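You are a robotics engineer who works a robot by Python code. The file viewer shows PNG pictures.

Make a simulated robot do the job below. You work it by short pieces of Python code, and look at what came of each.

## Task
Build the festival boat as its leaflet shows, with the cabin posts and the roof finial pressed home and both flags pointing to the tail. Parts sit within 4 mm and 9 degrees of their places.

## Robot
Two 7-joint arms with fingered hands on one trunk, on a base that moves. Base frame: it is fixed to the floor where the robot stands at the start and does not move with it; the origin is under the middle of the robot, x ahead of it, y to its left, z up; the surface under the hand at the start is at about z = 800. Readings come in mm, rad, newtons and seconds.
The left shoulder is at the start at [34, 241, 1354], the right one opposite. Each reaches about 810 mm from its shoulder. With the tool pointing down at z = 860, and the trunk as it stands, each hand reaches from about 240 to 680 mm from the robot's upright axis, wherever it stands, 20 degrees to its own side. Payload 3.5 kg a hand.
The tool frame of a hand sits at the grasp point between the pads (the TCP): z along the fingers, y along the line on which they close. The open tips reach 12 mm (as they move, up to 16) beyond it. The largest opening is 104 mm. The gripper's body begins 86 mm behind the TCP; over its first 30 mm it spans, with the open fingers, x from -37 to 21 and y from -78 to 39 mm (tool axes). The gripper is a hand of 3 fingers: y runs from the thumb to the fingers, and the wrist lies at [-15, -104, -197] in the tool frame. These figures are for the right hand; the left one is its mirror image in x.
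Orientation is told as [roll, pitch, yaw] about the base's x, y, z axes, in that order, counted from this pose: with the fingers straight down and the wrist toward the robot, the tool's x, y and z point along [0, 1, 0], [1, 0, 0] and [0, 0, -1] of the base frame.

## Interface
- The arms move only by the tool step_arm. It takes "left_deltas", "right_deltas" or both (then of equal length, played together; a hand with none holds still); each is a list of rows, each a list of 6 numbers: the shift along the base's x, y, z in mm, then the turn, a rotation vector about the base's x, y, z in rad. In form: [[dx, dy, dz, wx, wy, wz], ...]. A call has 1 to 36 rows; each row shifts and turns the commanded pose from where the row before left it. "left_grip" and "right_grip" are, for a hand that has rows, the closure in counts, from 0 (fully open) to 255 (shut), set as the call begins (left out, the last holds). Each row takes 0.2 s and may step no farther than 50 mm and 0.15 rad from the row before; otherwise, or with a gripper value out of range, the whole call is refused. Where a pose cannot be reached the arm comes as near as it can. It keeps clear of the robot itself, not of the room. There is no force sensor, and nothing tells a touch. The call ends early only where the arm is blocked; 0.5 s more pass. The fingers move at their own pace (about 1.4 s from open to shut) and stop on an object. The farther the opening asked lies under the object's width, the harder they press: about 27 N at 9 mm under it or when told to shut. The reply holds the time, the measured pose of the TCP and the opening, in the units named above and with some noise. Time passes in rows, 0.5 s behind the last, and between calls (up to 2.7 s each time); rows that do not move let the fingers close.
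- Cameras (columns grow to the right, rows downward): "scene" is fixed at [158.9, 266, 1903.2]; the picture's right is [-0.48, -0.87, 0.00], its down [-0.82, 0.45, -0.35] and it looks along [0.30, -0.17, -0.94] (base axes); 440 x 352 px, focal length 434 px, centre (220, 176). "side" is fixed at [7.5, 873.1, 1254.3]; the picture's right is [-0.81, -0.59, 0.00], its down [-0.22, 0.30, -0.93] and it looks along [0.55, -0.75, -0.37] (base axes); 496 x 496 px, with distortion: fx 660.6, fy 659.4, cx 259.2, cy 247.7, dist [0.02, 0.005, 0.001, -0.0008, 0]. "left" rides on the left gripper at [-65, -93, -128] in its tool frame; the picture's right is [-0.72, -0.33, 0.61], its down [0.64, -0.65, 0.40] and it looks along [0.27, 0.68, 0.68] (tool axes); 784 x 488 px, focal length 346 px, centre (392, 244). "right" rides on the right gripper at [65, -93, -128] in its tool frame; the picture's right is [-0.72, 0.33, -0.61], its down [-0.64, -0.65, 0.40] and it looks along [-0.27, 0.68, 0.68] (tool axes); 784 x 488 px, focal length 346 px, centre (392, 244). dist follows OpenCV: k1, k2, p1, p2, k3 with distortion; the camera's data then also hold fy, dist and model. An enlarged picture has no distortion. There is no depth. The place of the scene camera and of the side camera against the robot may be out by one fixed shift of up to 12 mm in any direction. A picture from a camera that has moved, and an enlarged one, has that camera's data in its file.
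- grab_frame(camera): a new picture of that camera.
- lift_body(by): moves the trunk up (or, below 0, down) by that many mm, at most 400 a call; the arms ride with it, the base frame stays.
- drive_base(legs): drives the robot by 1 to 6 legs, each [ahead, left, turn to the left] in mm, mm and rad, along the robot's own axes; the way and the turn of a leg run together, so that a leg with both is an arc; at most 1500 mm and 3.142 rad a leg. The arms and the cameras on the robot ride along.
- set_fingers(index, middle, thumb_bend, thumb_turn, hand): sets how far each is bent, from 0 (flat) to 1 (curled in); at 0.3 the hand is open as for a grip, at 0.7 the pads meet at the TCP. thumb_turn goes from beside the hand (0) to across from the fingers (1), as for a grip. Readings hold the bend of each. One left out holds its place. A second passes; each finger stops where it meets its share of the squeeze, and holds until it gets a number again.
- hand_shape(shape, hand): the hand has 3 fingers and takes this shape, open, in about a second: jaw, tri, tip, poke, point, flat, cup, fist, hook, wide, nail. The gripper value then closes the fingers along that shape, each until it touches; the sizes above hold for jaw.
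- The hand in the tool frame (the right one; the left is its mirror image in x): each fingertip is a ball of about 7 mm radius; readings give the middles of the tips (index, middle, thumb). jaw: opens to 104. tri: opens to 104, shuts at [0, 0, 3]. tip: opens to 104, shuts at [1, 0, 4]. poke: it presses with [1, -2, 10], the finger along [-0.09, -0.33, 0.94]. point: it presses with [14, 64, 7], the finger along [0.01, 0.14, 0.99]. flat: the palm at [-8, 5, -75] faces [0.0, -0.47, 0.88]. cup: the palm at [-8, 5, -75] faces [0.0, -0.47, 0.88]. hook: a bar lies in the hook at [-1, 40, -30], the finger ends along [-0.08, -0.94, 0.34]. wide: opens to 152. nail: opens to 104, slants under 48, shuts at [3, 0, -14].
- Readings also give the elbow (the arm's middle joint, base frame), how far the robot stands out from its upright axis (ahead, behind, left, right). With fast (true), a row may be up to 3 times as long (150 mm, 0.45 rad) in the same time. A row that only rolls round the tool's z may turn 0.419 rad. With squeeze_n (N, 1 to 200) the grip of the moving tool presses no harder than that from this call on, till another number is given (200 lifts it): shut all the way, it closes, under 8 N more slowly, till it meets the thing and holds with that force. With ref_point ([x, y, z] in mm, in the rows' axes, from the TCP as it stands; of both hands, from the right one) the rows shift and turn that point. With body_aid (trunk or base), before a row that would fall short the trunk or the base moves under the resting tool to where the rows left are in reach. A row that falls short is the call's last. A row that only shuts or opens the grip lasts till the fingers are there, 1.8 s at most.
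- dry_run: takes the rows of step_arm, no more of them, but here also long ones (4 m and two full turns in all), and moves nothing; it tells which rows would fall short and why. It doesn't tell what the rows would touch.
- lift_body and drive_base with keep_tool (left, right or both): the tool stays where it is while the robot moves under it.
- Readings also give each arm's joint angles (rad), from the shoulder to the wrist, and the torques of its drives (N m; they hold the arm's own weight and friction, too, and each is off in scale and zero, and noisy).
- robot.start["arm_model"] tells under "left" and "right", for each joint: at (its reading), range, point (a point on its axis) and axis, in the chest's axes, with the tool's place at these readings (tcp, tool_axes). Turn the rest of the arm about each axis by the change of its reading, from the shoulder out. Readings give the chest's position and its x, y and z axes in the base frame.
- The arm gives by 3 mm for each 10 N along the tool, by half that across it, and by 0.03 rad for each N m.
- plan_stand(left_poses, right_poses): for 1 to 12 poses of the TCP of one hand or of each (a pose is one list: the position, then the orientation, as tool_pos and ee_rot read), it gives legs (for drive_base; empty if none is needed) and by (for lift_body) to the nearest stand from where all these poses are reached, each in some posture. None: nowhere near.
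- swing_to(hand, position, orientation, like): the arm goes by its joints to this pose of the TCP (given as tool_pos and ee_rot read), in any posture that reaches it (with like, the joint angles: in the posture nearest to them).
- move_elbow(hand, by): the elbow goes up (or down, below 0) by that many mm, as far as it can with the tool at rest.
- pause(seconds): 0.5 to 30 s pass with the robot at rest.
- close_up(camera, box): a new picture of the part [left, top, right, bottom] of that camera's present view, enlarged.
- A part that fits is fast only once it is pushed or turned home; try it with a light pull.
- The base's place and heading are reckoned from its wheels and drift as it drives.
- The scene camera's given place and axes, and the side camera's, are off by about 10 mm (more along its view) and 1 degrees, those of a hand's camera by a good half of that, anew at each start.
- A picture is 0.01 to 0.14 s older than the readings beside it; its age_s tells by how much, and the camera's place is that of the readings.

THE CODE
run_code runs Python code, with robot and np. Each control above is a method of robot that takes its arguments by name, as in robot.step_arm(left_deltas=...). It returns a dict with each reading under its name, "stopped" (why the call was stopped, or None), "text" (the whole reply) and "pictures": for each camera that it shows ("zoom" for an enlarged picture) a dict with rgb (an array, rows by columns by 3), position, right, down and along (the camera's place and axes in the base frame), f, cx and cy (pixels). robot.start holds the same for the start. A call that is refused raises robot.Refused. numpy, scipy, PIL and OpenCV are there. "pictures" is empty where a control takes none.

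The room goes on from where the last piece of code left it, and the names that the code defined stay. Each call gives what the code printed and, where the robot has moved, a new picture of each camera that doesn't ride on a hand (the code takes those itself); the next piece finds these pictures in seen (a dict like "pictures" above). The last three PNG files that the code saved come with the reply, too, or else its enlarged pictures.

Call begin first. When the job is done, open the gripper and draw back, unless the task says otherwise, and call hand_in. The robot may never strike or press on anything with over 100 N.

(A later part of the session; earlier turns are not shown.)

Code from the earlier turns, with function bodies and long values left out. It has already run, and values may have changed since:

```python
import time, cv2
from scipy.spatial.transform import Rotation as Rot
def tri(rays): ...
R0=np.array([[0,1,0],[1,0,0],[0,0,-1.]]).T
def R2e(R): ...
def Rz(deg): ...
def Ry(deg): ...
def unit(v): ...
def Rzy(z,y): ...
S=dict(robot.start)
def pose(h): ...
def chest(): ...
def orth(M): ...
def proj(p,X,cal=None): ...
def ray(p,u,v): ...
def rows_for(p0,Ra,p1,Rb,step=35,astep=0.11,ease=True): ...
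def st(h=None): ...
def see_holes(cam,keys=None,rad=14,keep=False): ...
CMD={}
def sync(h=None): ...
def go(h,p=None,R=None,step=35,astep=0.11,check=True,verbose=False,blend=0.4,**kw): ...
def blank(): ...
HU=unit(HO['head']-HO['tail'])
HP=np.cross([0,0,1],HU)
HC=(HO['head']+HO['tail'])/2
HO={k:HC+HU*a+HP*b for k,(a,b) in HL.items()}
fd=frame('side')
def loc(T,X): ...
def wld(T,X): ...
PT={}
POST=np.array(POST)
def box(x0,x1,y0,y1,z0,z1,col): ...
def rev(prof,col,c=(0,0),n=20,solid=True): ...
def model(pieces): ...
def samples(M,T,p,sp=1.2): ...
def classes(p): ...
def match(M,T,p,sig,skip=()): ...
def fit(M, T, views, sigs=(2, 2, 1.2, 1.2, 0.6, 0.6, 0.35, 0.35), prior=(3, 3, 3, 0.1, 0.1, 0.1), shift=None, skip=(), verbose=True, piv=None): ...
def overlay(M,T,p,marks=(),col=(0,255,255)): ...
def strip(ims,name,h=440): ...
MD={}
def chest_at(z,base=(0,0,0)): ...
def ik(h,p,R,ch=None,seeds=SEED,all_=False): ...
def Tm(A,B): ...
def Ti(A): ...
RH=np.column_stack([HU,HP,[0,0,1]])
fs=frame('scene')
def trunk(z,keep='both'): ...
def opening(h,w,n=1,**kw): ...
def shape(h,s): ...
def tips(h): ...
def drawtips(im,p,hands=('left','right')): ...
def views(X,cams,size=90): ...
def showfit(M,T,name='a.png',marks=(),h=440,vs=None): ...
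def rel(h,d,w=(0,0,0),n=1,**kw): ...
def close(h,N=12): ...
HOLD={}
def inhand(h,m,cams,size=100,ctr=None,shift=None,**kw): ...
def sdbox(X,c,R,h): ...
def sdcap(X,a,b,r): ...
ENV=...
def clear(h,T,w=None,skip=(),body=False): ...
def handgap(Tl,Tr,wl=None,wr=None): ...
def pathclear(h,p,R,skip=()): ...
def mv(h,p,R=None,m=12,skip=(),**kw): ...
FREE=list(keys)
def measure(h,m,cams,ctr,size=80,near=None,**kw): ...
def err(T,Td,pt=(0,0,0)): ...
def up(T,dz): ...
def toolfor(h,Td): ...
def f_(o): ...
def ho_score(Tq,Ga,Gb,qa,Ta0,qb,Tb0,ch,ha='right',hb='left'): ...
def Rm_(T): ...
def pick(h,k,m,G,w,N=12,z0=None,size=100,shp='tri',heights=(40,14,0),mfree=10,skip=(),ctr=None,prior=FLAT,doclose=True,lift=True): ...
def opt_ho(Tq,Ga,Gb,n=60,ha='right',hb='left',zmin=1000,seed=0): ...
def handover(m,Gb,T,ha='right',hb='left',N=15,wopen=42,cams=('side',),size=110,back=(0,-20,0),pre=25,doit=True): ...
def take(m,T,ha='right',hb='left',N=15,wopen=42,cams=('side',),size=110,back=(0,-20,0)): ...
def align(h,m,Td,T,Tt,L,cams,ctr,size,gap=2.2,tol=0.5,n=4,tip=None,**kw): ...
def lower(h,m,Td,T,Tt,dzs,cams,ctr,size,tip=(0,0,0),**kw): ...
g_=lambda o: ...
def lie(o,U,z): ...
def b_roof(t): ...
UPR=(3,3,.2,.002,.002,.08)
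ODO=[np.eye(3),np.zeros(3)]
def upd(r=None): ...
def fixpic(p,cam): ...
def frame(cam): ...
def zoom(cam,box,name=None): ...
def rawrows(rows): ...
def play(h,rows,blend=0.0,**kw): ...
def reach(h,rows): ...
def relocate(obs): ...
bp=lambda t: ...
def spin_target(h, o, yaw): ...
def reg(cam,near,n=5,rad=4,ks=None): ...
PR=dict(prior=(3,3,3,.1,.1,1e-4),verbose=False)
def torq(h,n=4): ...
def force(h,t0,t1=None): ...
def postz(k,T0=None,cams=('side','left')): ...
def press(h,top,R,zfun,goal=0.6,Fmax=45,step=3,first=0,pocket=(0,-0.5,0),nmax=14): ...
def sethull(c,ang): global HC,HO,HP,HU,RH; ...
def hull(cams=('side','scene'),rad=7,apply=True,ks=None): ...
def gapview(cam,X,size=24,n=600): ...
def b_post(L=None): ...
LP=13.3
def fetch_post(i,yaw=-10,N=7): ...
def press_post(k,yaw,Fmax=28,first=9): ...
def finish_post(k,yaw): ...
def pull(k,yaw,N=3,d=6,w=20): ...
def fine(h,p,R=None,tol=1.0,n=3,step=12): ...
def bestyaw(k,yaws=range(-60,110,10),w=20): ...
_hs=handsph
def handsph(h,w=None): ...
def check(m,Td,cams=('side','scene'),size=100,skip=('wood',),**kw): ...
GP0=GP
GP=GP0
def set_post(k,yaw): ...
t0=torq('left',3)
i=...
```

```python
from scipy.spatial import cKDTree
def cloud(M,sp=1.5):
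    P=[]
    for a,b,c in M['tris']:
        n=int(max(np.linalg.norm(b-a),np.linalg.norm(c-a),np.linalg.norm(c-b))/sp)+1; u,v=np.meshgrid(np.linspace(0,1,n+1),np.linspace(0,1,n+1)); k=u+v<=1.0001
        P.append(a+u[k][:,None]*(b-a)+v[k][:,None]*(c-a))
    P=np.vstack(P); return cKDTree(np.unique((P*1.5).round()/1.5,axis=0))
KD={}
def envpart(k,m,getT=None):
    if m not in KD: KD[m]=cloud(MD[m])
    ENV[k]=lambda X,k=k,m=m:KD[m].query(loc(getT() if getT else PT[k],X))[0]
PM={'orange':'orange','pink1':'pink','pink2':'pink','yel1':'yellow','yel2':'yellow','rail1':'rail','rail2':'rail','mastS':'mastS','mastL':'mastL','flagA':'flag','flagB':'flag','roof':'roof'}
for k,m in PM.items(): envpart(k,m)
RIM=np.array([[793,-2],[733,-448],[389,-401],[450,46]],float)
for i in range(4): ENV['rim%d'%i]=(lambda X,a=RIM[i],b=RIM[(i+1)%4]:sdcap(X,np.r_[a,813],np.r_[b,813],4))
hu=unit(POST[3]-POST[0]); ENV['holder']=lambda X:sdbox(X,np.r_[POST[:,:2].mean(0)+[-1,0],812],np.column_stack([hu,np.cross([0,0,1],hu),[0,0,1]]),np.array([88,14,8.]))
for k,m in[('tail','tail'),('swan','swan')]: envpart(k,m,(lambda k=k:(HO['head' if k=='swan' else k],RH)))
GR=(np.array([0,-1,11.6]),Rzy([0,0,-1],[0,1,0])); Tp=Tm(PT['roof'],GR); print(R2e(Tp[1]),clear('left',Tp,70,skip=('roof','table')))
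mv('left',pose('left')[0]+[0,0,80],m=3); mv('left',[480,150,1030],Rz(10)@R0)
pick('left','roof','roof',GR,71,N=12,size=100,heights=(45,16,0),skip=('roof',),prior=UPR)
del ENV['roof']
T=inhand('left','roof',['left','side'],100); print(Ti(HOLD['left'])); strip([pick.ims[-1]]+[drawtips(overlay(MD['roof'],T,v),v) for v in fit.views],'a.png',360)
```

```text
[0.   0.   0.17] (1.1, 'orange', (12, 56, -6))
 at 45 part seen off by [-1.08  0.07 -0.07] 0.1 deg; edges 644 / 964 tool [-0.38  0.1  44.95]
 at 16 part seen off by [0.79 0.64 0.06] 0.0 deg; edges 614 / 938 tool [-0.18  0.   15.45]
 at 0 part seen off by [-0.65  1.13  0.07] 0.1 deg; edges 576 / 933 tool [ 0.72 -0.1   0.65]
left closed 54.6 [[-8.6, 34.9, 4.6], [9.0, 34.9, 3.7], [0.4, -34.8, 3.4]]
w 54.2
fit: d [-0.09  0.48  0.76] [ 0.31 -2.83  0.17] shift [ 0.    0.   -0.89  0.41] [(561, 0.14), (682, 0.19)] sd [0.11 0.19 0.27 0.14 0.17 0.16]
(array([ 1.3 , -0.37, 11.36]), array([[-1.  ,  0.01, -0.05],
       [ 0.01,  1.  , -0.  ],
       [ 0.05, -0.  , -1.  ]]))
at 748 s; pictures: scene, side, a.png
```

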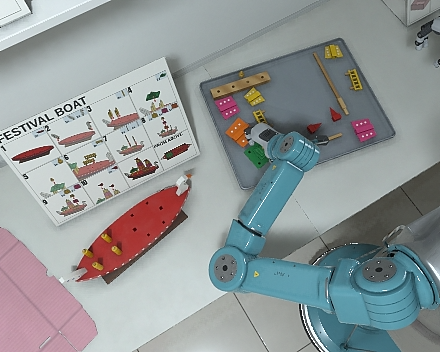

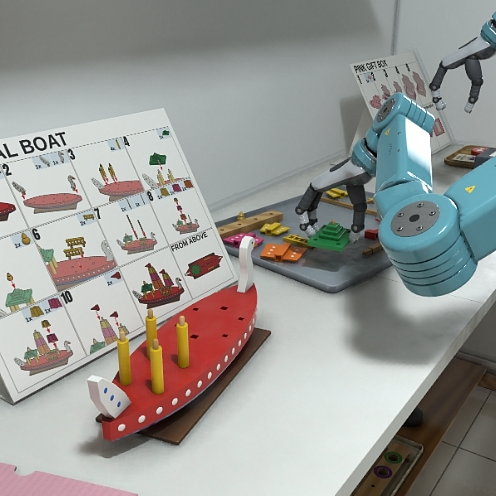

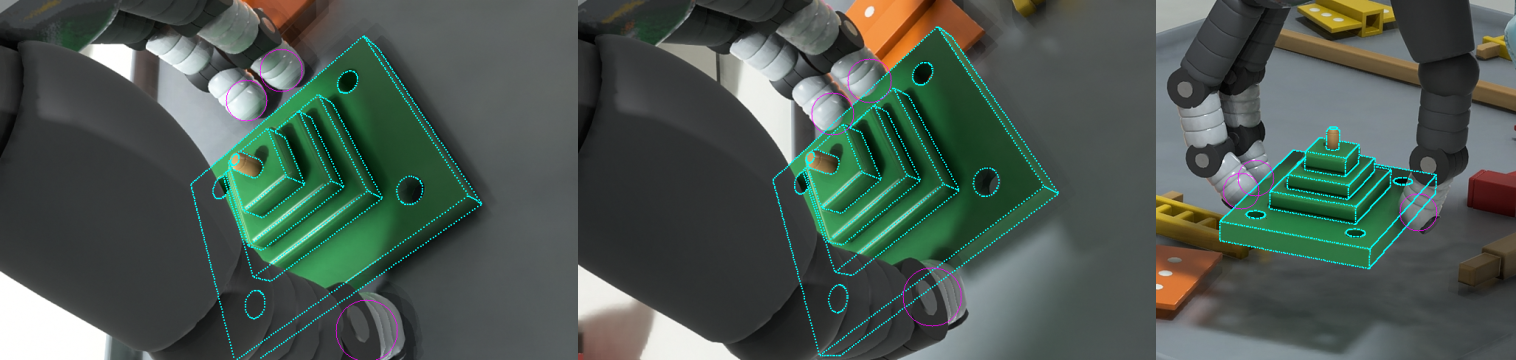

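```python
def hullT(u,p=0,z=0,R=None): return HC+HU*u+HP*p+[0,0,z],(RH if R is None else RH@R)
mv('left',[490,0,1020],Rz(10)@R0); hull()
Td=hullT(-85.5,0,52); cams=['left','side']; Q=dict(verbose=False)
mv('left',*toolfor('left',up(Td,110))); mv('left',*toolfor('left',up(Td,24)),step=20,m=4)
T,Tt=measure('left','roof',cams,[0,0,10],100); err(T,Td)
T,Tt,ok=align('left','roof',Td,T,Tt,10,cams,[0,0,10],100,n=6,tip=[0,0,0],gap=2.5,**Q)
showfit(MD['roof'],T,marks=[HO[k]+[0,0,62] for k in['p1','p2','p3','p4']],h=440); print(ok,clear('left',toolfor('left',Td),72))
```

```text
left err [ 0.31  1.69 -2.48] [ 0.25 -0.07 -0.01] deg
hull moved [-0.02  0.02] 0.0 deg; n 11 med 0.02
left err [-2.57 -1.68 -0.44] [-0.04  0.04 -0.06] deg
left err [ 1.73 -2.59  1.16] [-0.04  0.04 -0.06] deg
fit: d [-1.86  3.03  2.12] [-2.78 -3.11 -0.24] shift [-0.   -0.   -0.01 -0.  ] [(3, 0.15), (18, 0.12)] sd [1.17 0.91 1.71 4.4  0.72 0.79]
   part err (bow,port,up) [ 0.37  2.88 26.44] deg [-2.82 -3.15 -0.2 ]
   part err (bow,port,up) [ 2.12 -1.67 13.13] deg [-1.31 -0.42  0.71]
   part err (bow,port,up) [-6.56 -0.87 10.51] deg [1.52 1.71 5.12]
   part err (bow,port,up) [-2.96  0.73 12.44] deg [-0.79  3.11 -1.87]
   part err (bow,port,up) [-5.56 -3.81 11.24] deg [-2.57  1.99  3.6 ]
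   part err (bow,port,up) [-0.78  0.2  11.29] deg [-1.09  0.29  1.97]
   part err (bow,port,up) [-1.11  0.89 13.84] deg [ 0.48  0.01 -0.23]
False (11.4, 'p3t', (-8, 43, 4))
at 760 s; pictures: scene, side, a.png
```

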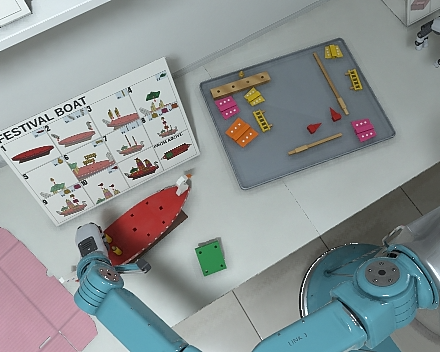

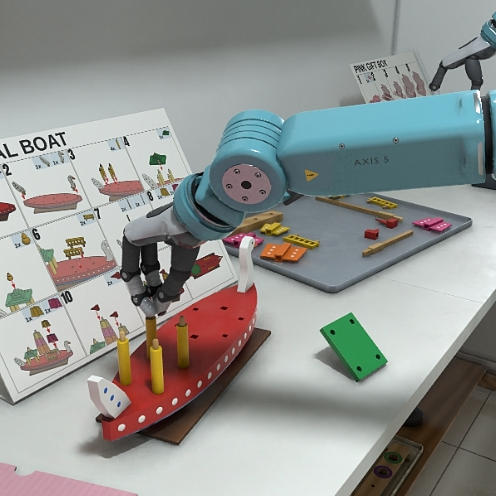

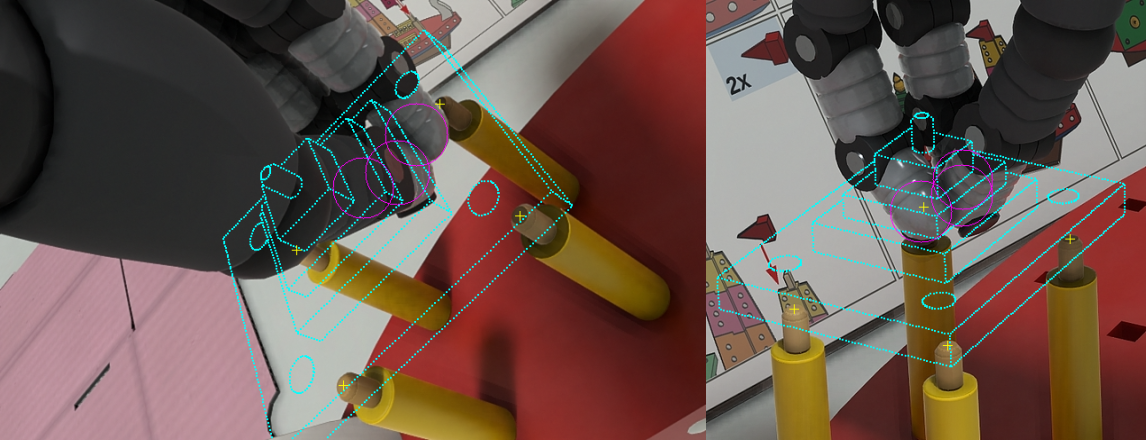

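```python
print(S['left_gripper_width']); rel('left',[0,0,40],n=4); opening('left',60)
mv('left',[400,330,1020],Rz(0)@R0,m=5); hull()
check('tail',(HO['tail'],RH)); check('swan',(HO['head'],RH))
def need(h,m,T,V,frac=0.22):
    if S[h+'_gripper_width']<need.w.get(m,0): raise RuntimeError('grip lost: width %s'%S[h+'_gripper_width'])
    f=max(len(match(MD[m],T,v,0.35)[0])/max(1,len(samples(MD[m],T,v)[0])) for v in V)
    if f<frac: showfit(MD[m],T); raise RuntimeError('part not seen, %.2f'%f)
need.w={'roof':15,'rail':0.5,'orange':1,'pink':1,'yellow':1}
_measure=measure
def measure(h,m,cams,ctr,size=80,**kw):
    T,Tt=_measure(h,m,cams,ctr,size,**kw); need(h,m,T,fit.views); return T,Tt
X=tri([ray(fs,210,258),ray(fd,353,347)])[0]; print(X)
V=views(X,['scene','side','left'],110); strip([v['rgb'] for v in V],'a.png',488); print([v['rgb'].shape for v in V])
```

```text
0.0
hull moved [-0.03 -0.01] 0.03 deg; n 9 med 0.02
   part err (bow,port,up) [-0.47  0.03  0.53] deg [ 0.4  -1.29  0.1 ]
   part err (bow,port,up) [0.49 0.01 0.29] deg [0.21 0.45 0.38]
[330.1  208.15 825.64]
Traceback (most recent call last):
  File "code83", line 14, in <module>
    V=views(X,['scene','side','left'],110); strip([v['rgb'] for v in V],'a.png',488); print([v['rgb'].shape for v in V])
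                                                   ~^^^^^^^
TypeError: 'NoneType' object is not subscriptable
at 764 s; pictures: scene, side, 2617_zoom.png, 2618_zoom.png, 2619_zoom.png
```

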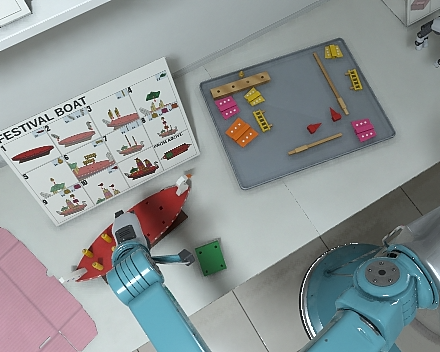

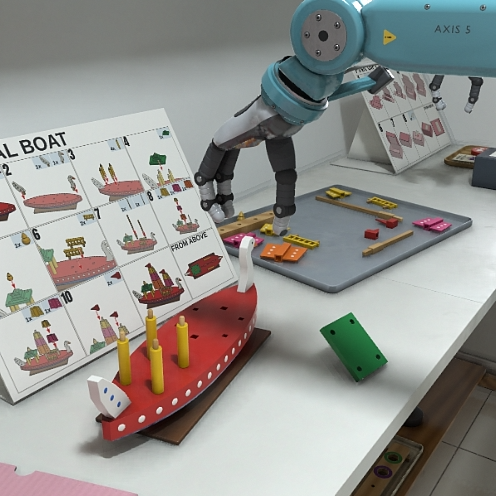

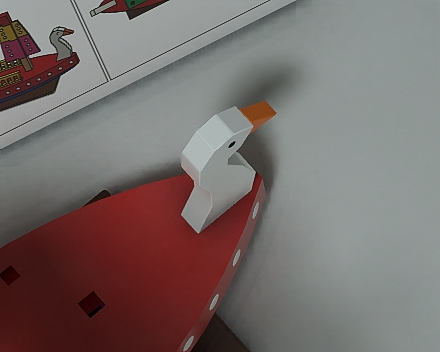

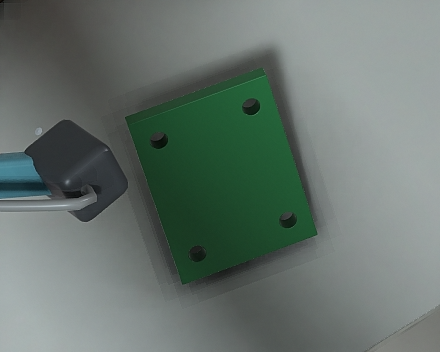

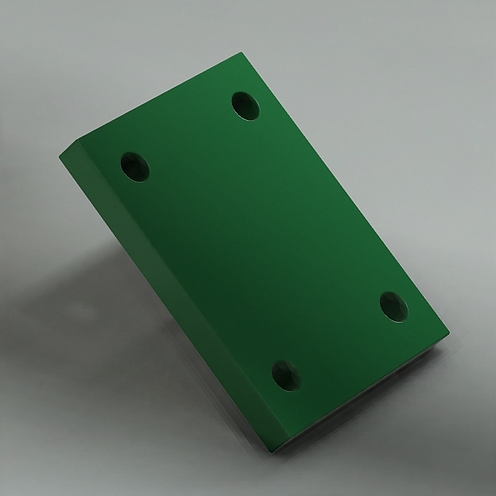

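```python
def kabsch(Lc,W):
    Lc=np.array(Lc,float); W=np.array(W,float); a=Lc-Lc.mean(0); b=W-W.mean(0); U,_,Vt=np.linalg.svd(b.T@a); R=U@np.diag([1,1,np.linalg.det(U@Vt)])@Vt
    return W.mean(0)-R@Lc.mean(0),R
def b_roof2(t):
    return model([box(-39.2,39.2,-29.9,29.9,0,8,'green'),box(-t[2],t[2],-t[3],t[3],8,t[8],'green'),box(-t[4],t[4],-t[5],t[5],t[8],t[9],'green'),box(-t[6],t[6],-t[7],t[7],t[9],t[10],'green'),rev([(t[11],t[10]),(t[11],t[12]-1.2),(t[11]-1,t[12])],'wood')]+[rev([(t[13],z),(t[13],z+.12)],'dark',(x,y),16,False) for x in(-27.5,27.5) for y in(-20,20) for z in(7.9,-0.02)])
MD['roof']=b_roof2([39,30,20.6,16.8,15,12.2,9,7.6,15,21.8,28.8,2.5,37,3.6])
Wp=[tri([ray(V[0],*a),ray(V[1],*b)])[0] for a,b in [((159,140),(135,167)),((251,106),(246,106)),((197,253),(286,375)),((288,220),(394,306))]]
T=kabsch([(27.5,-20,0),(27.5,20,0),(-27.5,-20,0),(-27.5,20,0)],Wp); T=fit(MD['roof'],T,V[:2],skip=('dark',),shift=[.2,0]); PT['roof']=T; print(T); showfit(MD['roof'],T,h=300)
GRa=(np.array([22,0,0.3]),Rzy([0,0,1],[0,-1,0])); GRb=(np.array([-3,0,7.6]),Rzy([0,0,-1],[0,1,0]))
Tp=Tm(T,GRa); print(Tp,clear('right',Tp,76))
for by in [60,120]:
  for z in [1300,1250,1200]:
    print(by,z,f_(ik('right',*Tp,chest_at(z,(0,by,0)))))
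  ch=chest_at(1100,(0,by,0)); print('fin',g_(ik('right',[762,-123,815],Rz(5)@R0,ch)),g_(ik('right',hullT(-85.5,0,95)[0],Rz(50)@R0,chest_at(1180,(0,by,0)))))
```

```text
fit: d [-0.18  0.1   0.09] [ 0.69  0.69 -0.29] shift [-0.15  0.    0.   -0.  ] [(362, 0.11), (365, 0.12)] sd [0.07 0.18 0.19 0.16 0.18 0.1 ]
(array([326.06, 207.37, 829.76]), array([[ 0.78, -0.13,  0.61],
       [-0.11, -0.99, -0.08],
       [ 0.62, -0.  , -0.79]]))
(array([343.37, 204.97, 843.13]), array([[-0.78,  0.13,  0.61],
       [ 0.11,  0.99, -0.08],
       [-0.62,  0.  , -0.79]])) (24.3, 'table', (8, 45, 4))
60 1300 (0.43, [0.51, 0.03, -1.46, 1.57, -0.23, -0.95, 0.01], [176.0, -160.0, 1027.0])
60 1250 (0.44, [0.59, 0.03, -1.47, 1.75, -0.16, -1.13, -0.02], [200.0, -162.0, 983.0])
60 1200 (0.42, [0.69, 0.02, -1.48, 1.9, -0.1, -1.31, -0.02], [230.0, -157.0, 943.0])
fin (0.63, 390, 1015) None
120 1300 (0.62, [0.48, 0.22, -1.42, 1.76, -0.21, -0.94, -0.03], [168.0, -159.0, 1025.0])
120 1250 (0.58, [0.33, 0.17, -1.21, 1.94, -0.17, -1.08, -0.32], [135.0, -146.0, 957.0])
120 1200 (0.41, [0.4, 0.15, -1.22, 2.1, -0.15, -1.27, -0.34], [158.0, -139.0, 909.0])
fin (0.66, 383, 1014) None
at 764 s; pictures: a.png
```

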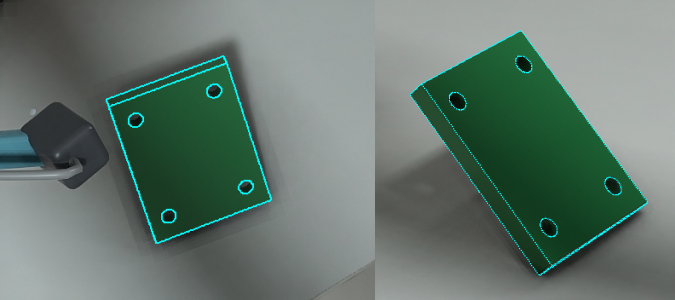

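```python
def drive_to(y,pl,viewposes,h='left'):
    by=y-S['robot x, y, heading'][1]-ODO[1][1]
    for hh in('left','right'):
        p,R=pose(hh)
        for t in np.linspace(0,1,12):
            c=clear(hh,(p+[0,by*t,0],R))
            if c[0]<40: raise RuntimeError((hh,c))
    bx=-(S['robot x, y, heading'][0])
    upd(robot.drive_base(legs=[[float(bx),float(by),0]])); sync(); print(S['robot x, y, heading']); obs=[]
    for p,R in viewposes:
        mv(h,p,R); o=see_holes(h,FREE,rad=12); obs+=o
    relocate(obs)
mv('left',[420,150,1080],R0); mv('right',[400,-470,1060],R0); trunk(1280)
VP=[([430,370,1010],R0),([420,340,990],Rz(15)@R0),([400,380,1040],Rz(10)@Ry(10)@R0)]
drive_to(120,None,VP); mv('left',[420,520,1080],R0); st(); blank()
```

```text
[3.7, 114.9, -0.005]
left err [ 1.59 -2.62 -1.78] [ 0.11 -0.   -0.09] deg
odo [ 0.16 -2.1  -0.05] 0.10635621099683608 rms 0.48993507936549635 18
left err [ 0.57 -3.    3.47] [-0.17 -0.29  0.07] deg
left [420.57, 517.0, 1083.47] [-0.003, -0.005, 0.0013] w 58.5 q [0.389, 1.726, -0.396, 2.185, 1.223, -0.895, 0.74] elb [66.53, 657.5, 1320.57]
right [403.54, -106.01, 1058.87] [-0.003, -0.003, -0.0067] w 39.9 q [1.827, 1.096, -1.864, 2.456, 0.867, -1.325, 1.484] elb [209.41, -382.36, 1295.17]
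chest [29.3, 114.5, 1279.0] [0.997, -0.0055, -0.0766] base [3.7, 114.8, -0.005]
at 778 s; pictures: scene, side, a.png
```

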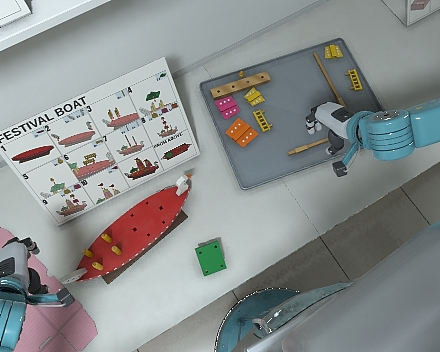

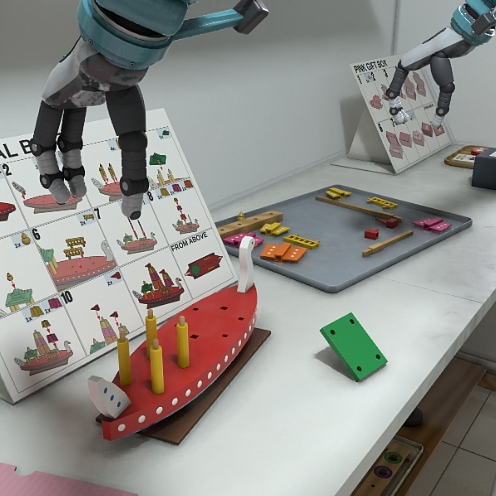

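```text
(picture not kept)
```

```python
envpart('roof','roof'); opening('right',78); zA=Tp[1][:,2]
mv('right',[420,60,1000],Rz(40)@Ry(-10)@R0)
mv('right',Tp[0]-80*zA,Tp[1]); st('right')
for d in [35,0]:
    fine('right',Tp[0]-d*zA,Tp[1])
    V=views(wld(PT['roof'],[10,0,4]),['right','side'],110); T=fit(MD['roof'],PT['roof'],V,shift=[1,0],skip=('dark',),prior=(1,1,1,.02,.02,.02)); print(Tm(Ti(T),pose('right'))[0])
    if np.linalg.norm(T[0]-PT['roof'][0])>2: break
showfit(MD['roof'],T,h=440)
```

```text
Traceback (most recent call last):
  File "code86", line 4, in <module>
    mv('right',Tp[0]-80*zA,Tp[1]); st('right')
    ~~^^^^^^^^^^^^^^^^^^^^^^^^^^^
  File "code38", line 37, in mv
    return go(h,p,R,**kw)
  File "code16", line 20, in go
    if not ok: raise RuntimeError(t)
               ^^^^^^^^^^^^^^^^^^^^^
RuntimeError: right hand would fall short: row 7, 8, 9, 10, 11 (row 7: the arm would meet the robot's body; short by 5.0 mm and 0.017 rad; the last pose is in reach with the trunk moved by 100.0 mm; with body_aid the robot looks for a place from which the rows are in reach)
at 781 s; pictures: scene, side
```

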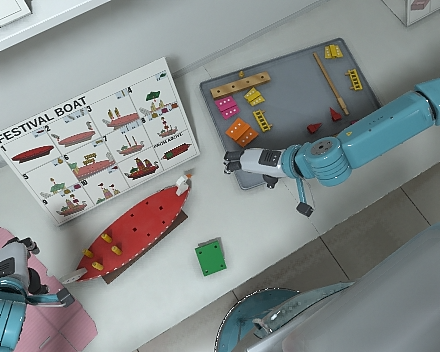

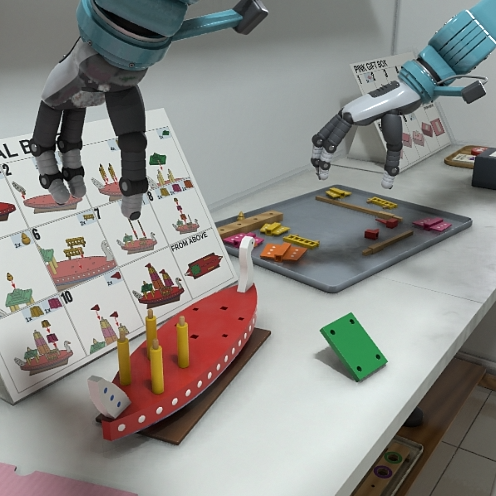

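```python
trunk(1365)
pre=Tp[0]+[10,0,55]
print(reach('right',rows_for(*CMD['right'],pre,Tp[1])+[np.r_[Tp[0]-pre,0,0,0]/2]*2))
mv('right',pre,Tp[1]); st('right')
for d in [[0,0,30],[0,0,0]]:
    fine('right',Tp[0]+d,Tp[1])
    V=views(wld(PT['roof'],[10,0,4]),['right','side'],110); T=fit(MD['roof'],PT['roof'],V,shift=[1,0],skip=('dark',),prior=(1,1,1,.02,.02,.02)); print(Tm(Ti(T),pose('right'))[0])
    if np.linalg.norm(T[0]-PT['roof'][0])>2: break
showfit(MD['roof'],T,h=440)
```

```text
(True, 'every row is in reach')
right err [ 3.38 -0.79 -0.86] [-0.07 -0.07 -0.08] deg
right [356.75, 204.18, 897.27] [-0.668, -0.003, 1.4343] w 80.0 q [1.04, 0.091, -2.066, 1.663, -0.113, -0.97, 0.716] elb [284.24, -128.24, 1184.97]
chest [15.6, 114.6, 1361.8] [0.9993, -0.0055, -0.0363] base [3.7, 114.8, -0.005]
fit: d [ 0.24 -1.24 -1.07] [-0.3  -0.25  0.08] shift [-1.24 -0.38  0.   -0.  ] [(290, 0.09), (286, 0.1)] sd [0.08 0.39 0.38 0.19 0.19 0.12]
[ 39.89   0.72 -23.15]
fit: d [ 0.24 -0.64 -0.53] [-0.35 -0.22  0.11] shift [-1.83 -0.51  0.   -0.  ] [(259, 0.11), (241, 0.11)] sd [0.08 0.42 0.41 0.21 0.2  0.14]
[21.59 -0.64  0.6 ]
at 790 s; pictures: scene, side, a.png
```

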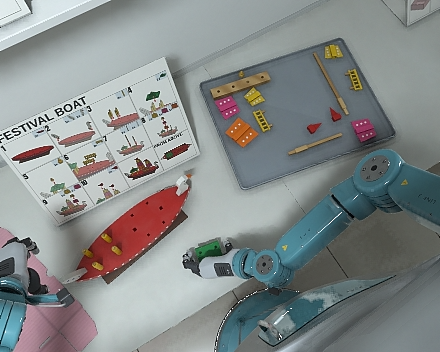

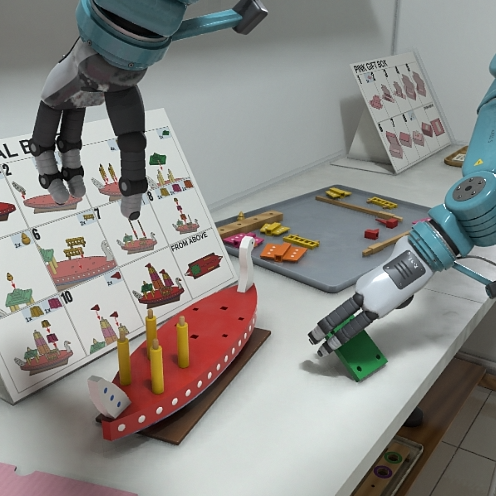

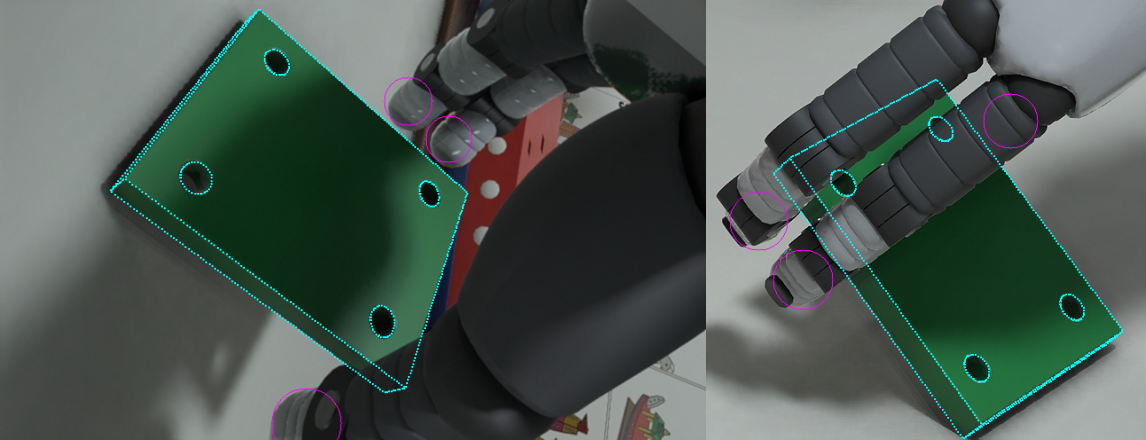

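```python
close('right',12); HOLD['right']=Tm(Ti(pose('right')),T); del ENV['roof']
rel('right',[0,0,15],n=4)
def creep(h,m,n=4,dt=2.5,cams=None,size=110,**kw):
    for i in range(n):
        T=inhand(h,m,cams or [h,'side'],size,verbose=False,**kw); G=Ti(HOLD[h]); v=fit.views[0]
        print(S['time_s'],G[0],np.degrees(Rot.from_matrix(G[1]@creep.R.T).as_rotvec()),S[h+'_gripper_width'],'px',proj(v,wld(T,[0,0,0])).round(1))
        if i<n-1: upd(robot.pause(seconds=dt))
    return T
creep.R=GRa[1]; T=creep('right','roof',skip=('dark',)); showfit(MD['roof'],T,h=300)
```

```text
right closed 54.0 [[7.8, 33.5, 4.0], [-9.4, 33.1, 3.8], [0.7, -36.9, 3.3]]
793.3 [19.58 -0.4   0.45] [-1.77  2.2  -1.84] 54.0 px [425.3 232.6]
795.8 [19.48 -0.71  0.66] [-1.51  2.19 -1.76] 53.2 px [417.6 234.8]
798.3 [19.34 -0.78  0.43] [-1.88  2.25 -1.51] 53.6 px [417.3 233.8]
800.8 [19.33 -0.78  0.44] [-1.88  2.25 -1.51] 53.6 px [417.3 233.8]
at 801 s; pictures: scene, side, a.png
```

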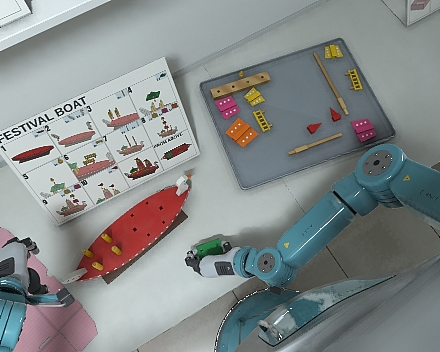

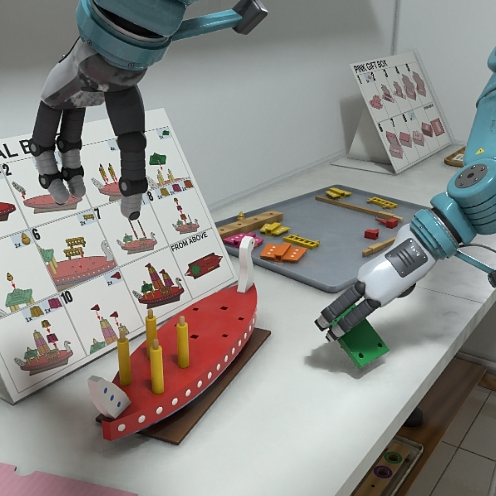

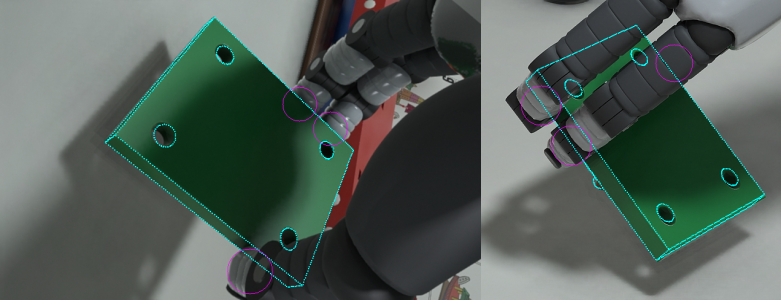

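```python
GRb=(np.array([-6,0,7.4]),Rzy([0,0,-1],[0,1,0]))
mv('right',[400,120,930],Tp[1],step=20); trunk(1290)
def glob_ho(Ga,Gb,pos,ha='right',hb='left',n=600,seed=1,top=3,wa=None,wb=None):
    ch=chest(); qa=np.array(S[ha+'_joint angles']); qb=np.array(S[hb+'_joint angles']); out=[]; sg=1 if ha=='right' else -1
    for Rq in Rot.random(n,random_state=seed).as_matrix():
        Tq=(np.array(pos,float),Rq); a=wld(Tm(Tq,Ga),[0,-104,-197]); b=wld(Tm(Tq,Gb),[0,-104,-197])
        if sg*(b[1]-a[1])<100 or max(a[0],b[0])>pos[0]+80: continue
        r=ho_score(Tq,Ga,Gb,qa,pose(ha),qb,pose(hb),ch,ha,hb)
        if r and min(clear(ha,r[3])[0],clear(hb,r[4])[0])>25: out.append((r[0]-0.08*sum(Rot.from_matrix(T_[1]@R0.T).magnitude() for T_ in r[3:5]),r,Tq))
    out.sort(key=lambda o:-o[0]); print(len(out),'found')
    for s,r,Tq in out[:top]: print(round(s,2),r[0],'zA',r[3][1][:,2],'zB',r[4][1][:,2])
    return [o[2] for o in out]
mv('left',[420,420,1060],R0)
c=glob_ho(Ti(HOLD['right']),GRb,[440,100,1000])
Tq=opt_ho(c[0],Ti(HOLD['right']),GRb,80,zmin=970)
Ta=Tm(Tq,Ti(HOLD['right'])); Tb=Tm(Tq,GRb); Tb0=(Tb[0]-60*Tb[1][:,2],Tb[1])
print(reach('right',rows_for(*CMD['right'],*Ta)),pathclear('right',*Ta)); print(reach('left',rows_for(*CMD['left'],*Tb0)),pathclear('left',*Tb0),handgap(Tb,Ta,78),handgap(Tb,Ta,55))
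```

```text
21 found
0.01 0.32 zA [ 0.37  0.89 -0.26] zB [-0.33 -0.91  0.23]
-0.01 0.33 zA [-0.06  0.94 -0.34] zB [ 0.09 -0.95  0.3 ]
-0.05 0.32 zA [-0.09  0.78 -0.62] zB [ 0.13 -0.79  0.6 ]
0.06417132491862226 0.36 [ 439.98  164.45 1051.41] zA [ 0.51  0.74 -0.43] zB [-0.48 -0.78  0.41] (0.41, array([ 0.55,  0.54, -0.97,  1.8 , -0.24,  0.21,  0.74]), array([ 183.97, -261.08, 1057.76])) (0.36, array([ 0.87,  0.44, -0.87,  1.04,  2.2 , -1.59,  1.28]), array([ 263.62,  464.38, 1107.68]))
(True, 'every row is in reach') (88.9, 'swan', (-8, 34, 4))
(True, 'every row is in reach') (45.7, 'swan', (-12, 48, -39)) (4.7, [-0.0, -46.0, 3.0], [8.0, 34.0, 4.0]) (0.8, [-0.0, -35.0, 3.0], [8.0, 34.0, 4.0])
at 806 s; pictures: scene, side
```

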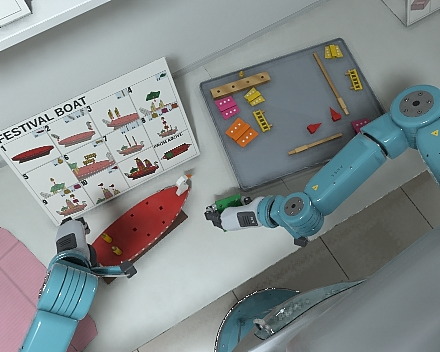

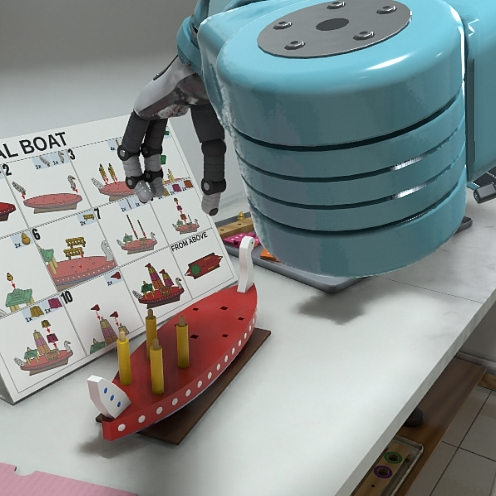

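```python
GRb=(np.array([-10,0,7.4]),Rzy([0,0,-1],[0,1,0])); opening('left',78)
mv('right',*Ta,step=20,astep=0.07); Tb=Tm(Tm(pose('right'),HOLD['right']),GRb)
mv('left',Tb[0]-60*Tb[1][:,2],Tb[1]); st()
T=inhand('right','roof',['right','left','scene'],110,skip=('dark',)); need('right','roof',T,fit.views); showfit(MD['roof'],T,h=380); print(Ti(HOLD['right'])[0],handgap(Tm(T,GRb),pose('right'),55))
```

```text
left [463.65, 220.61, 1020.67] [-2.738, 1.106, -1.6807] w 78.8 q [0.897, 0.29, -0.517, 0.639, 1.848, -1.89, 1.103] elb [282.69, 425.36, 1106.97]
right [457.77, 155.71, 1054.47] [-0.456, -1.063, 1.4743] w 53.2 q [0.503, 0.513, -0.904, 1.81, -0.55, 0.223, 1.012] elb [177.28, -253.87, 1047.57]
chest [28.3, 114.4, 1290.3] [0.9975, -0.0054, -0.07] base [3.7, 114.8, -0.005]
fit: d [-1.69  1.61  0.07] [-1.18 -0.64 -0.35] shift [-0.   -0.   -0.42 -0.04  0.25 -2.21] [(258, 0.22), (584, 0.16), (237, 0.29)] sd [0.11 0.16 0.23 0.15 0.16 0.14]
[20.92 -2.05  0.1 ] (6.6, [-0.0, -35.0, 3.0], [8.0, 34.0, 4.0])
at 816 s; pictures: scene, side, a.png
```

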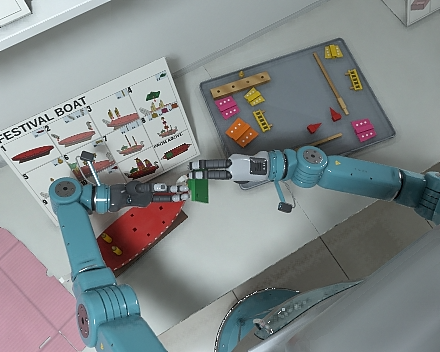

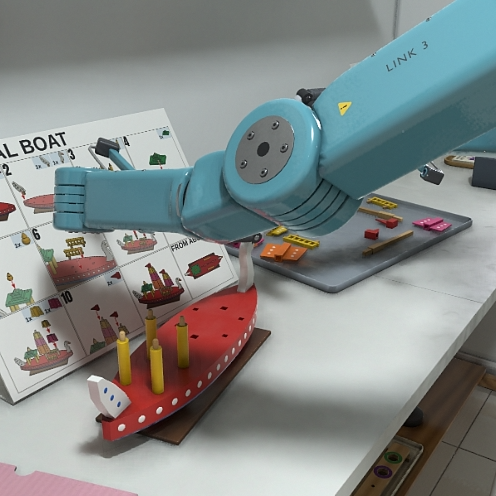

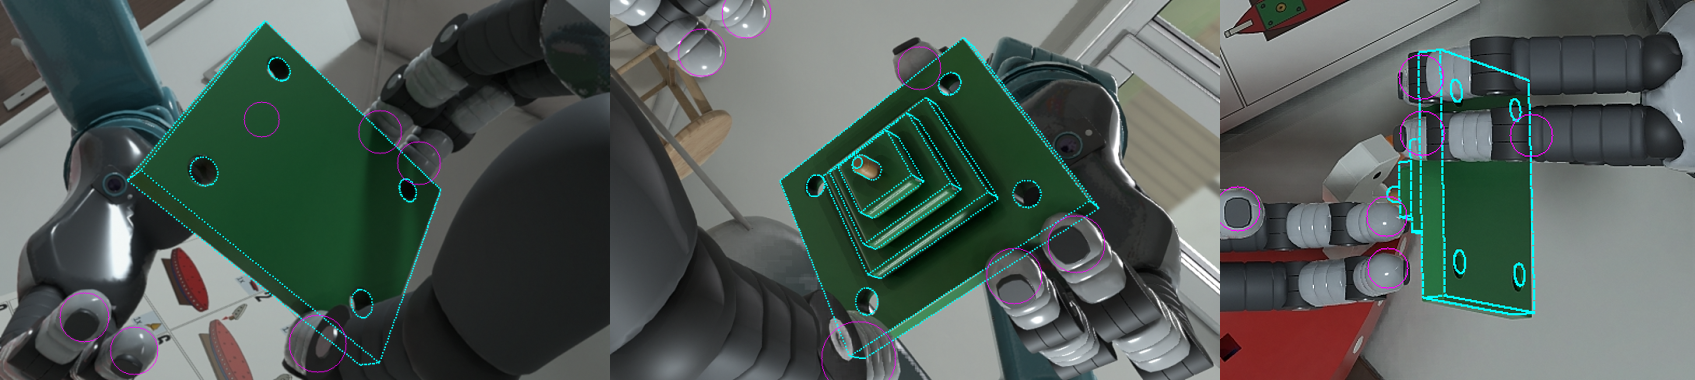

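```python
def camrel(h):
    f=frame(h); p,R=pose(h); return R.T@(f['position']-p),R.T@orth(np.column_stack([f['right'],f['down'],f['along']]))
Tb=Tm(T,GRb); L=[]
for d in [55,50,45,40,35,30,25]:
    go('left',Tb[0]-d*Tb[1][:,2],Tb[1],check=False); a,A=camrel('left'); L.append((a,A)); print(a,Rot.from_matrix(A@L[0][1].T).as_rotvec()*1000)
print(camrel('right')); blank()
```

```text
[ -66.47  -92.97 -129.09] [0. 0. 0.]
[ -64.81  -91.25 -129.07] [-1.91 -3.09  1.55]
[ -65.49  -92.27 -128.32] [ 1.42 -3.5   1.14]
[ -63.91  -92.73 -128.16] [ 0.95 -2.25  2.31]
[ -65.34  -93.91 -128.66] [0.57 1.57 0.4 ]
[ -65.29  -90.78 -126.81] [-1.11 -3.17  2.07]
[ -64.27  -91.79 -127.3 ] [-0.88 -3.52 -0.23]
(array([  65.13,  -92.98, -127.61]), array([[-0.72, -0.64, -0.27],
       [ 0.33, -0.65,  0.68],
       [-0.61,  0.41,  0.68]]))
at 820 s; pictures: scene, side, a.png
```

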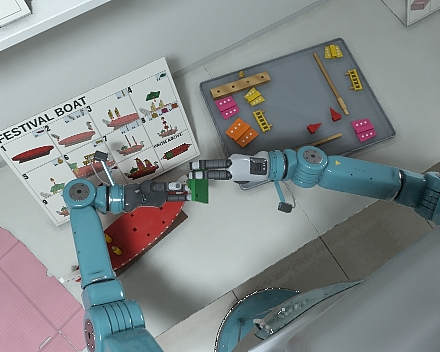

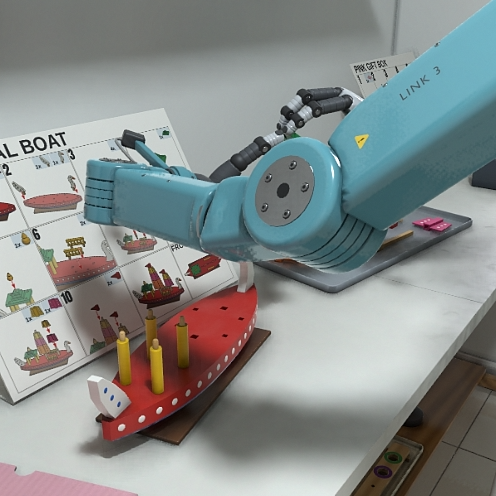

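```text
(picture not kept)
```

```python
MIR=np.diag([-1.,1,1]); MA=orth(sum(A for a,A in L))
MOUNT={'left':(np.array([-65,-92.8,-128.]),MA),'right':(np.array([65,-92.8,-128.]),MIR@MA@MIR)}
print(Rot.from_matrix(camrel('right')[1]@MOUNT['right'][1].T).as_rotvec()*1000)
def fixpic(p,cam):
    p['cam']=cam
    if cam in('left','right'):
        o,C=Tm(pose(cam),MOUNT[cam]); p['position']=o; p['right'],p['down'],p['along']=C.T.copy()
    return p
def relmeasure(ha,hb,m,size=110,extra=(),**kw):
    # pose of the part held by ha, with hb's camera as the reference
    T0=Tm(pose(ha),HOLD[ha]); V=[v for v in views(wld(T0,MD[m]['A'].mean(0)),[hb,ha]+list(extra),size) if v is not None]
    T=fit(MD[m],T0,V,shift=[0 if v['cam']==hb else 0.9 for v in V],**kw); need(ha,m,T,fit.views); return T
def approach(m,Gb,ha='right',hb='left',ds=(12,0,0),tol=0.8,**kw):
    for i,d in enumerate(list(ds)+[0,0]):
        T=relmeasure(ha,hb,m,verbose=False,**kw); G=Tm(Ti(T),pose(hb)); e=G[0]-Gb[0]; print(' taker off by',e)
        if i>=len(ds)-1 and np.linalg.norm(e)<tol+0.15*i: return T,True
        Tb=Tm(T,Gb); p,R=pose(hb); dd=Tb[0]-d*Tb[1][:,2]-p
        rel(hb,dd,Rot.from_matrix(Tb[1]@R.T).as_rotvec() if i==0 else(0,0,0),n=max(1,int(np.linalg.norm(dd)/5)))
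    return T,False
T,ok=approach('roof',GRb,skip=('dark',)); showfit(MD['roof'],T,h=380); print(ok)
```

```text
[-0.37  1.12  0.06]
 taker off by [ 2.04  0.34 26.27]
 taker off by [-1.4  -0.06 11.  ]
 taker off by [-0.81 -0.15 -0.01]
True
at 821 s; pictures: scene, side, a.png
```

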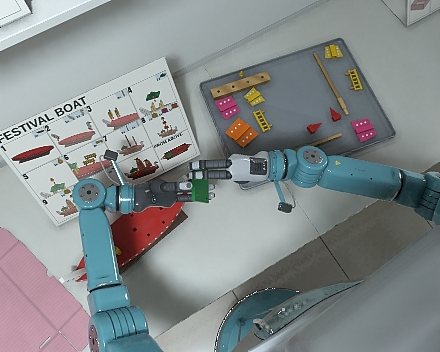

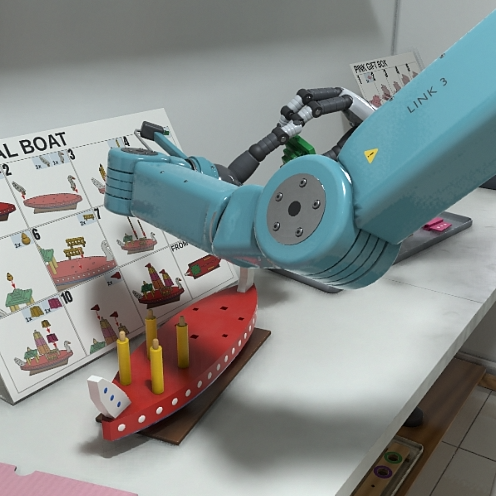

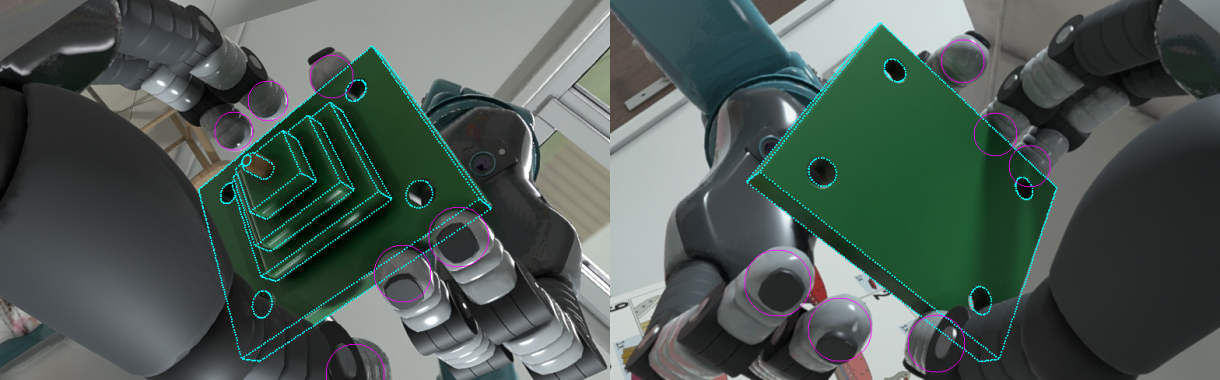

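```python
T=take('roof',T,N=14,wopen=78,cams=(),back=(0,-10,0))
mv('right',[440,-60,1060],Rz(30)@R0,m=10)
mv('left',[430,330,1060],Rz(10)@R0,step=20,astep=0.07); st('left')
creep.R=GRb[1]; T=creep('left','roof',n=2,cams=['left','side'],skip=('dark',)); showfit(MD['roof'],T,h=300)
```

```text
left closed 53.9 [[-9.5, 33.7, 4.5], [9.4, 33.5, 4.2], [0.0, -35.9, 3.4]]
fit: d [-0.67 -1.25  0.71] [0.85 1.   1.9 ] shift [ 0.    0.   -0.24  0.96] [(584, 0.16), (334, 0.15)] sd [0.09 0.14 0.2  0.18 0.23 0.14]
(array([-10.09,   1.73,   6.65]), array([[-1.  ,  0.01,  0.02],
       [ 0.01,  1.  , -0.01],
       [-0.02, -0.01, -1.  ]])) 53.6
left [431.32, 330.3, 1058.17] [0.001, 0.001, 0.1723] w 52.8 q [0.941, 0.874, -0.906, 2.34, 0.656, -1.78, 1.26] elb [224.55, 571.44, 1166.67]
chest [28.4, 114.9, 1289.5] [0.9975, -0.0055, -0.0702] base [3.7, 114.8, -0.005]
837.2 [-9.78 -2.88 12.21] [-1.09  1.12 -0.46] 52.8 px [419. 246.]
839.7 [-9.73 -3.   12.37] [-1.17  1.09 -0.42] 52.8 px [417.2 254.2]
at 840 s; pictures: scene, side, a.png
```

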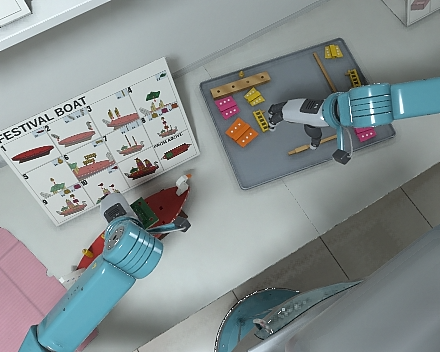

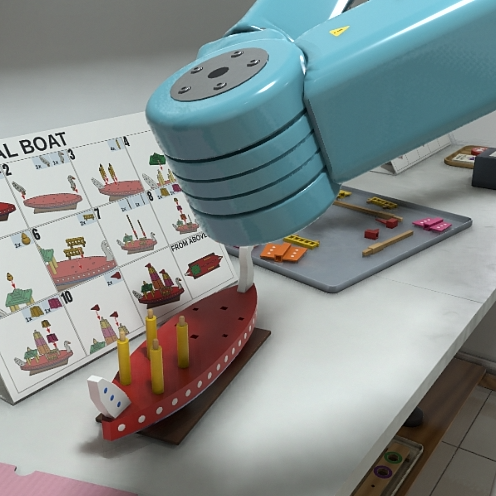

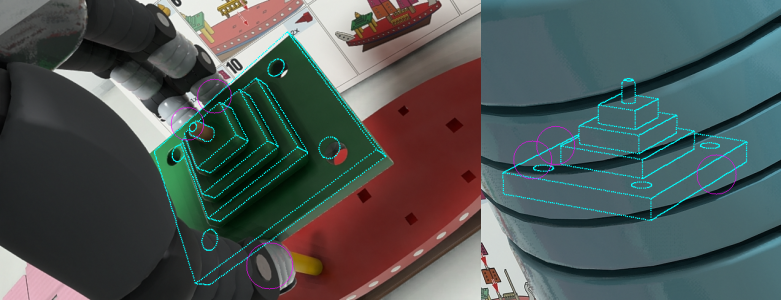

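```python
HOLD['left']=Ti((np.array([-10.09,1.73,6.65]),orth(np.array([[-1,.01,.02],[.01,1,-.01],[-.02,-.01,-1]]))))
T=inhand('left','roof',['left','right','scene'],100,sigs=(1.2,1.2,.6,.6,.35,.35)); print(Ti(HOLD['left']),S['left_fingertips']); showfit(MD['roof'],T,h=488)
```

```text
fit: d [ 0.31  1.67 -1.97] [-0.58 -0.27 -0.28] shift [-0.    0.    1.05 -0.67] [(579, 0.21), (168, 0.2)] sd [0.11 0.25 0.33 0.23 0.25 0.19]
(array([-10.41,   0.02,   8.67]), array([[-1.  ,  0.01,  0.02],
       [ 0.01,  1.  ,  0.  ],
       [-0.02,  0.  , -1.  ]])) [[-8.6, 33.5, 3.4], [9.1, 32.8, 4.6], [-1.3, -37.3, 3.2]]
at 840 s; pictures: a.png
```

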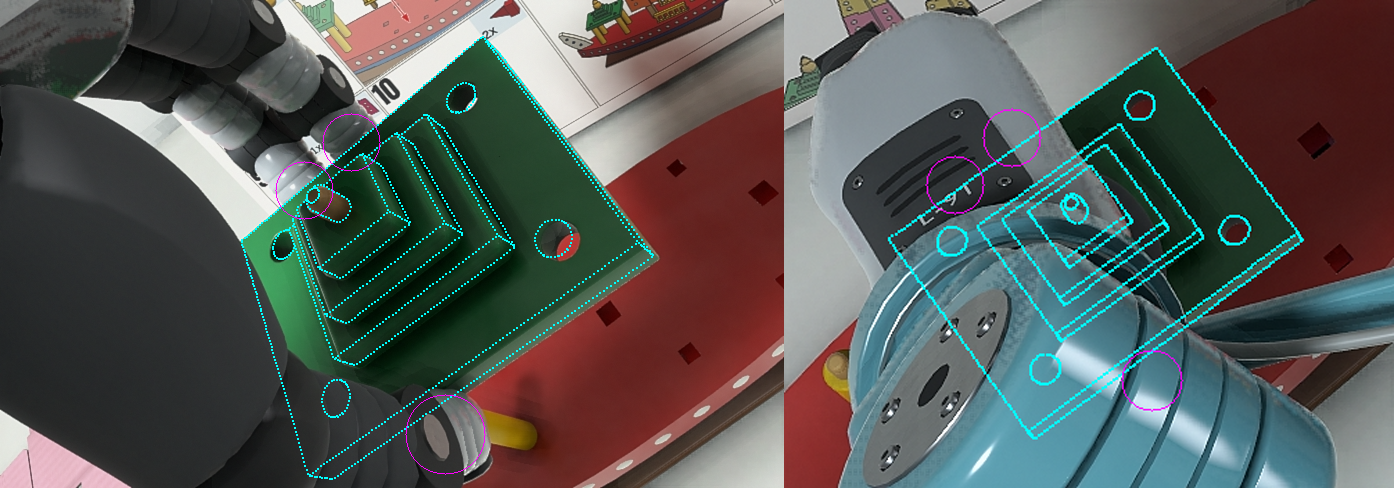

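```python
_classes=classes
def classes(p):
    new='cls' not in p; c=_classes(p)
    if new:
        hsv=cv2.cvtColor(cv2.GaussianBlur(p['rgb'].astype(np.float32),(0,0),0.9)/255,cv2.COLOR_RGB2HSV); h,s,v=hsv[...,0],hsv[...,1],hsv[...,2]
        c['green']=(v>0.05)&(h>80)&(h<170)&(s>0.15)
    return c
T=inhand('left','roof',['left','scene'],100,sigs=(1.2,1.2,.6,.6,.35,.35)); print(Ti(HOLD['left'])[0])
hull(); Td=hullT(-85.5,0,52); cams=['left','side']
mv('left',*toolfor('left',up(Td,90)),step=20); mv('left',*toolfor('left',up(Td,24)),step=15,m=4); st('left')
T,Tt=measure('left','roof',cams,[0,0,10],100); err(T,Td); print(Ti(HOLD['left'])[0])
showfit(MD['roof'],T,marks=[HO[k]+[0,0,62] for k in['p1','p2','p3','p4']],h=440)
```

```text
fit: d [ 0.65 -1.93  1.65] [0.72 0.75 0.48] shift [-0.    0.   -0.11 -1.11] [(705, 0.13), (232, 0.12)] sd [0.07 0.18 0.26 0.23 0.23 0.15]
[-11.     2.     6.84]
hull moved [ 0.03 -0.02] -0.01 deg; n 7 med 0.01
left [454.29, 441.11, 932.37] [-0.031, 0.009, 0.2173] w 52.6 q [0.609, 1.143, -0.911, 2.053, 0.522, -1.145, 1.187] elb [141.14, 619.22, 1172.97]
chest [27.1, 115.0, 1290.6] [0.9975, -0.0055, -0.0699] base [3.7, 114.8, -0.005]
fit: d [-0.47 -0.22  0.81] [-0.89 -1.14 -0.17] shift [ 0.    0.   -0.12 -0.08] [(656, 0.14), (559, 0.19)] sd [0.07 0.1  0.13 0.13 0.14 0.14]
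   part err (bow,port,up) [-0.88 -0.57 25.73] deg [-0.69 -1.25 -0.33]
[-10.62   2.26   6.28]
at 844 s; pictures: scene, side, a.png
```

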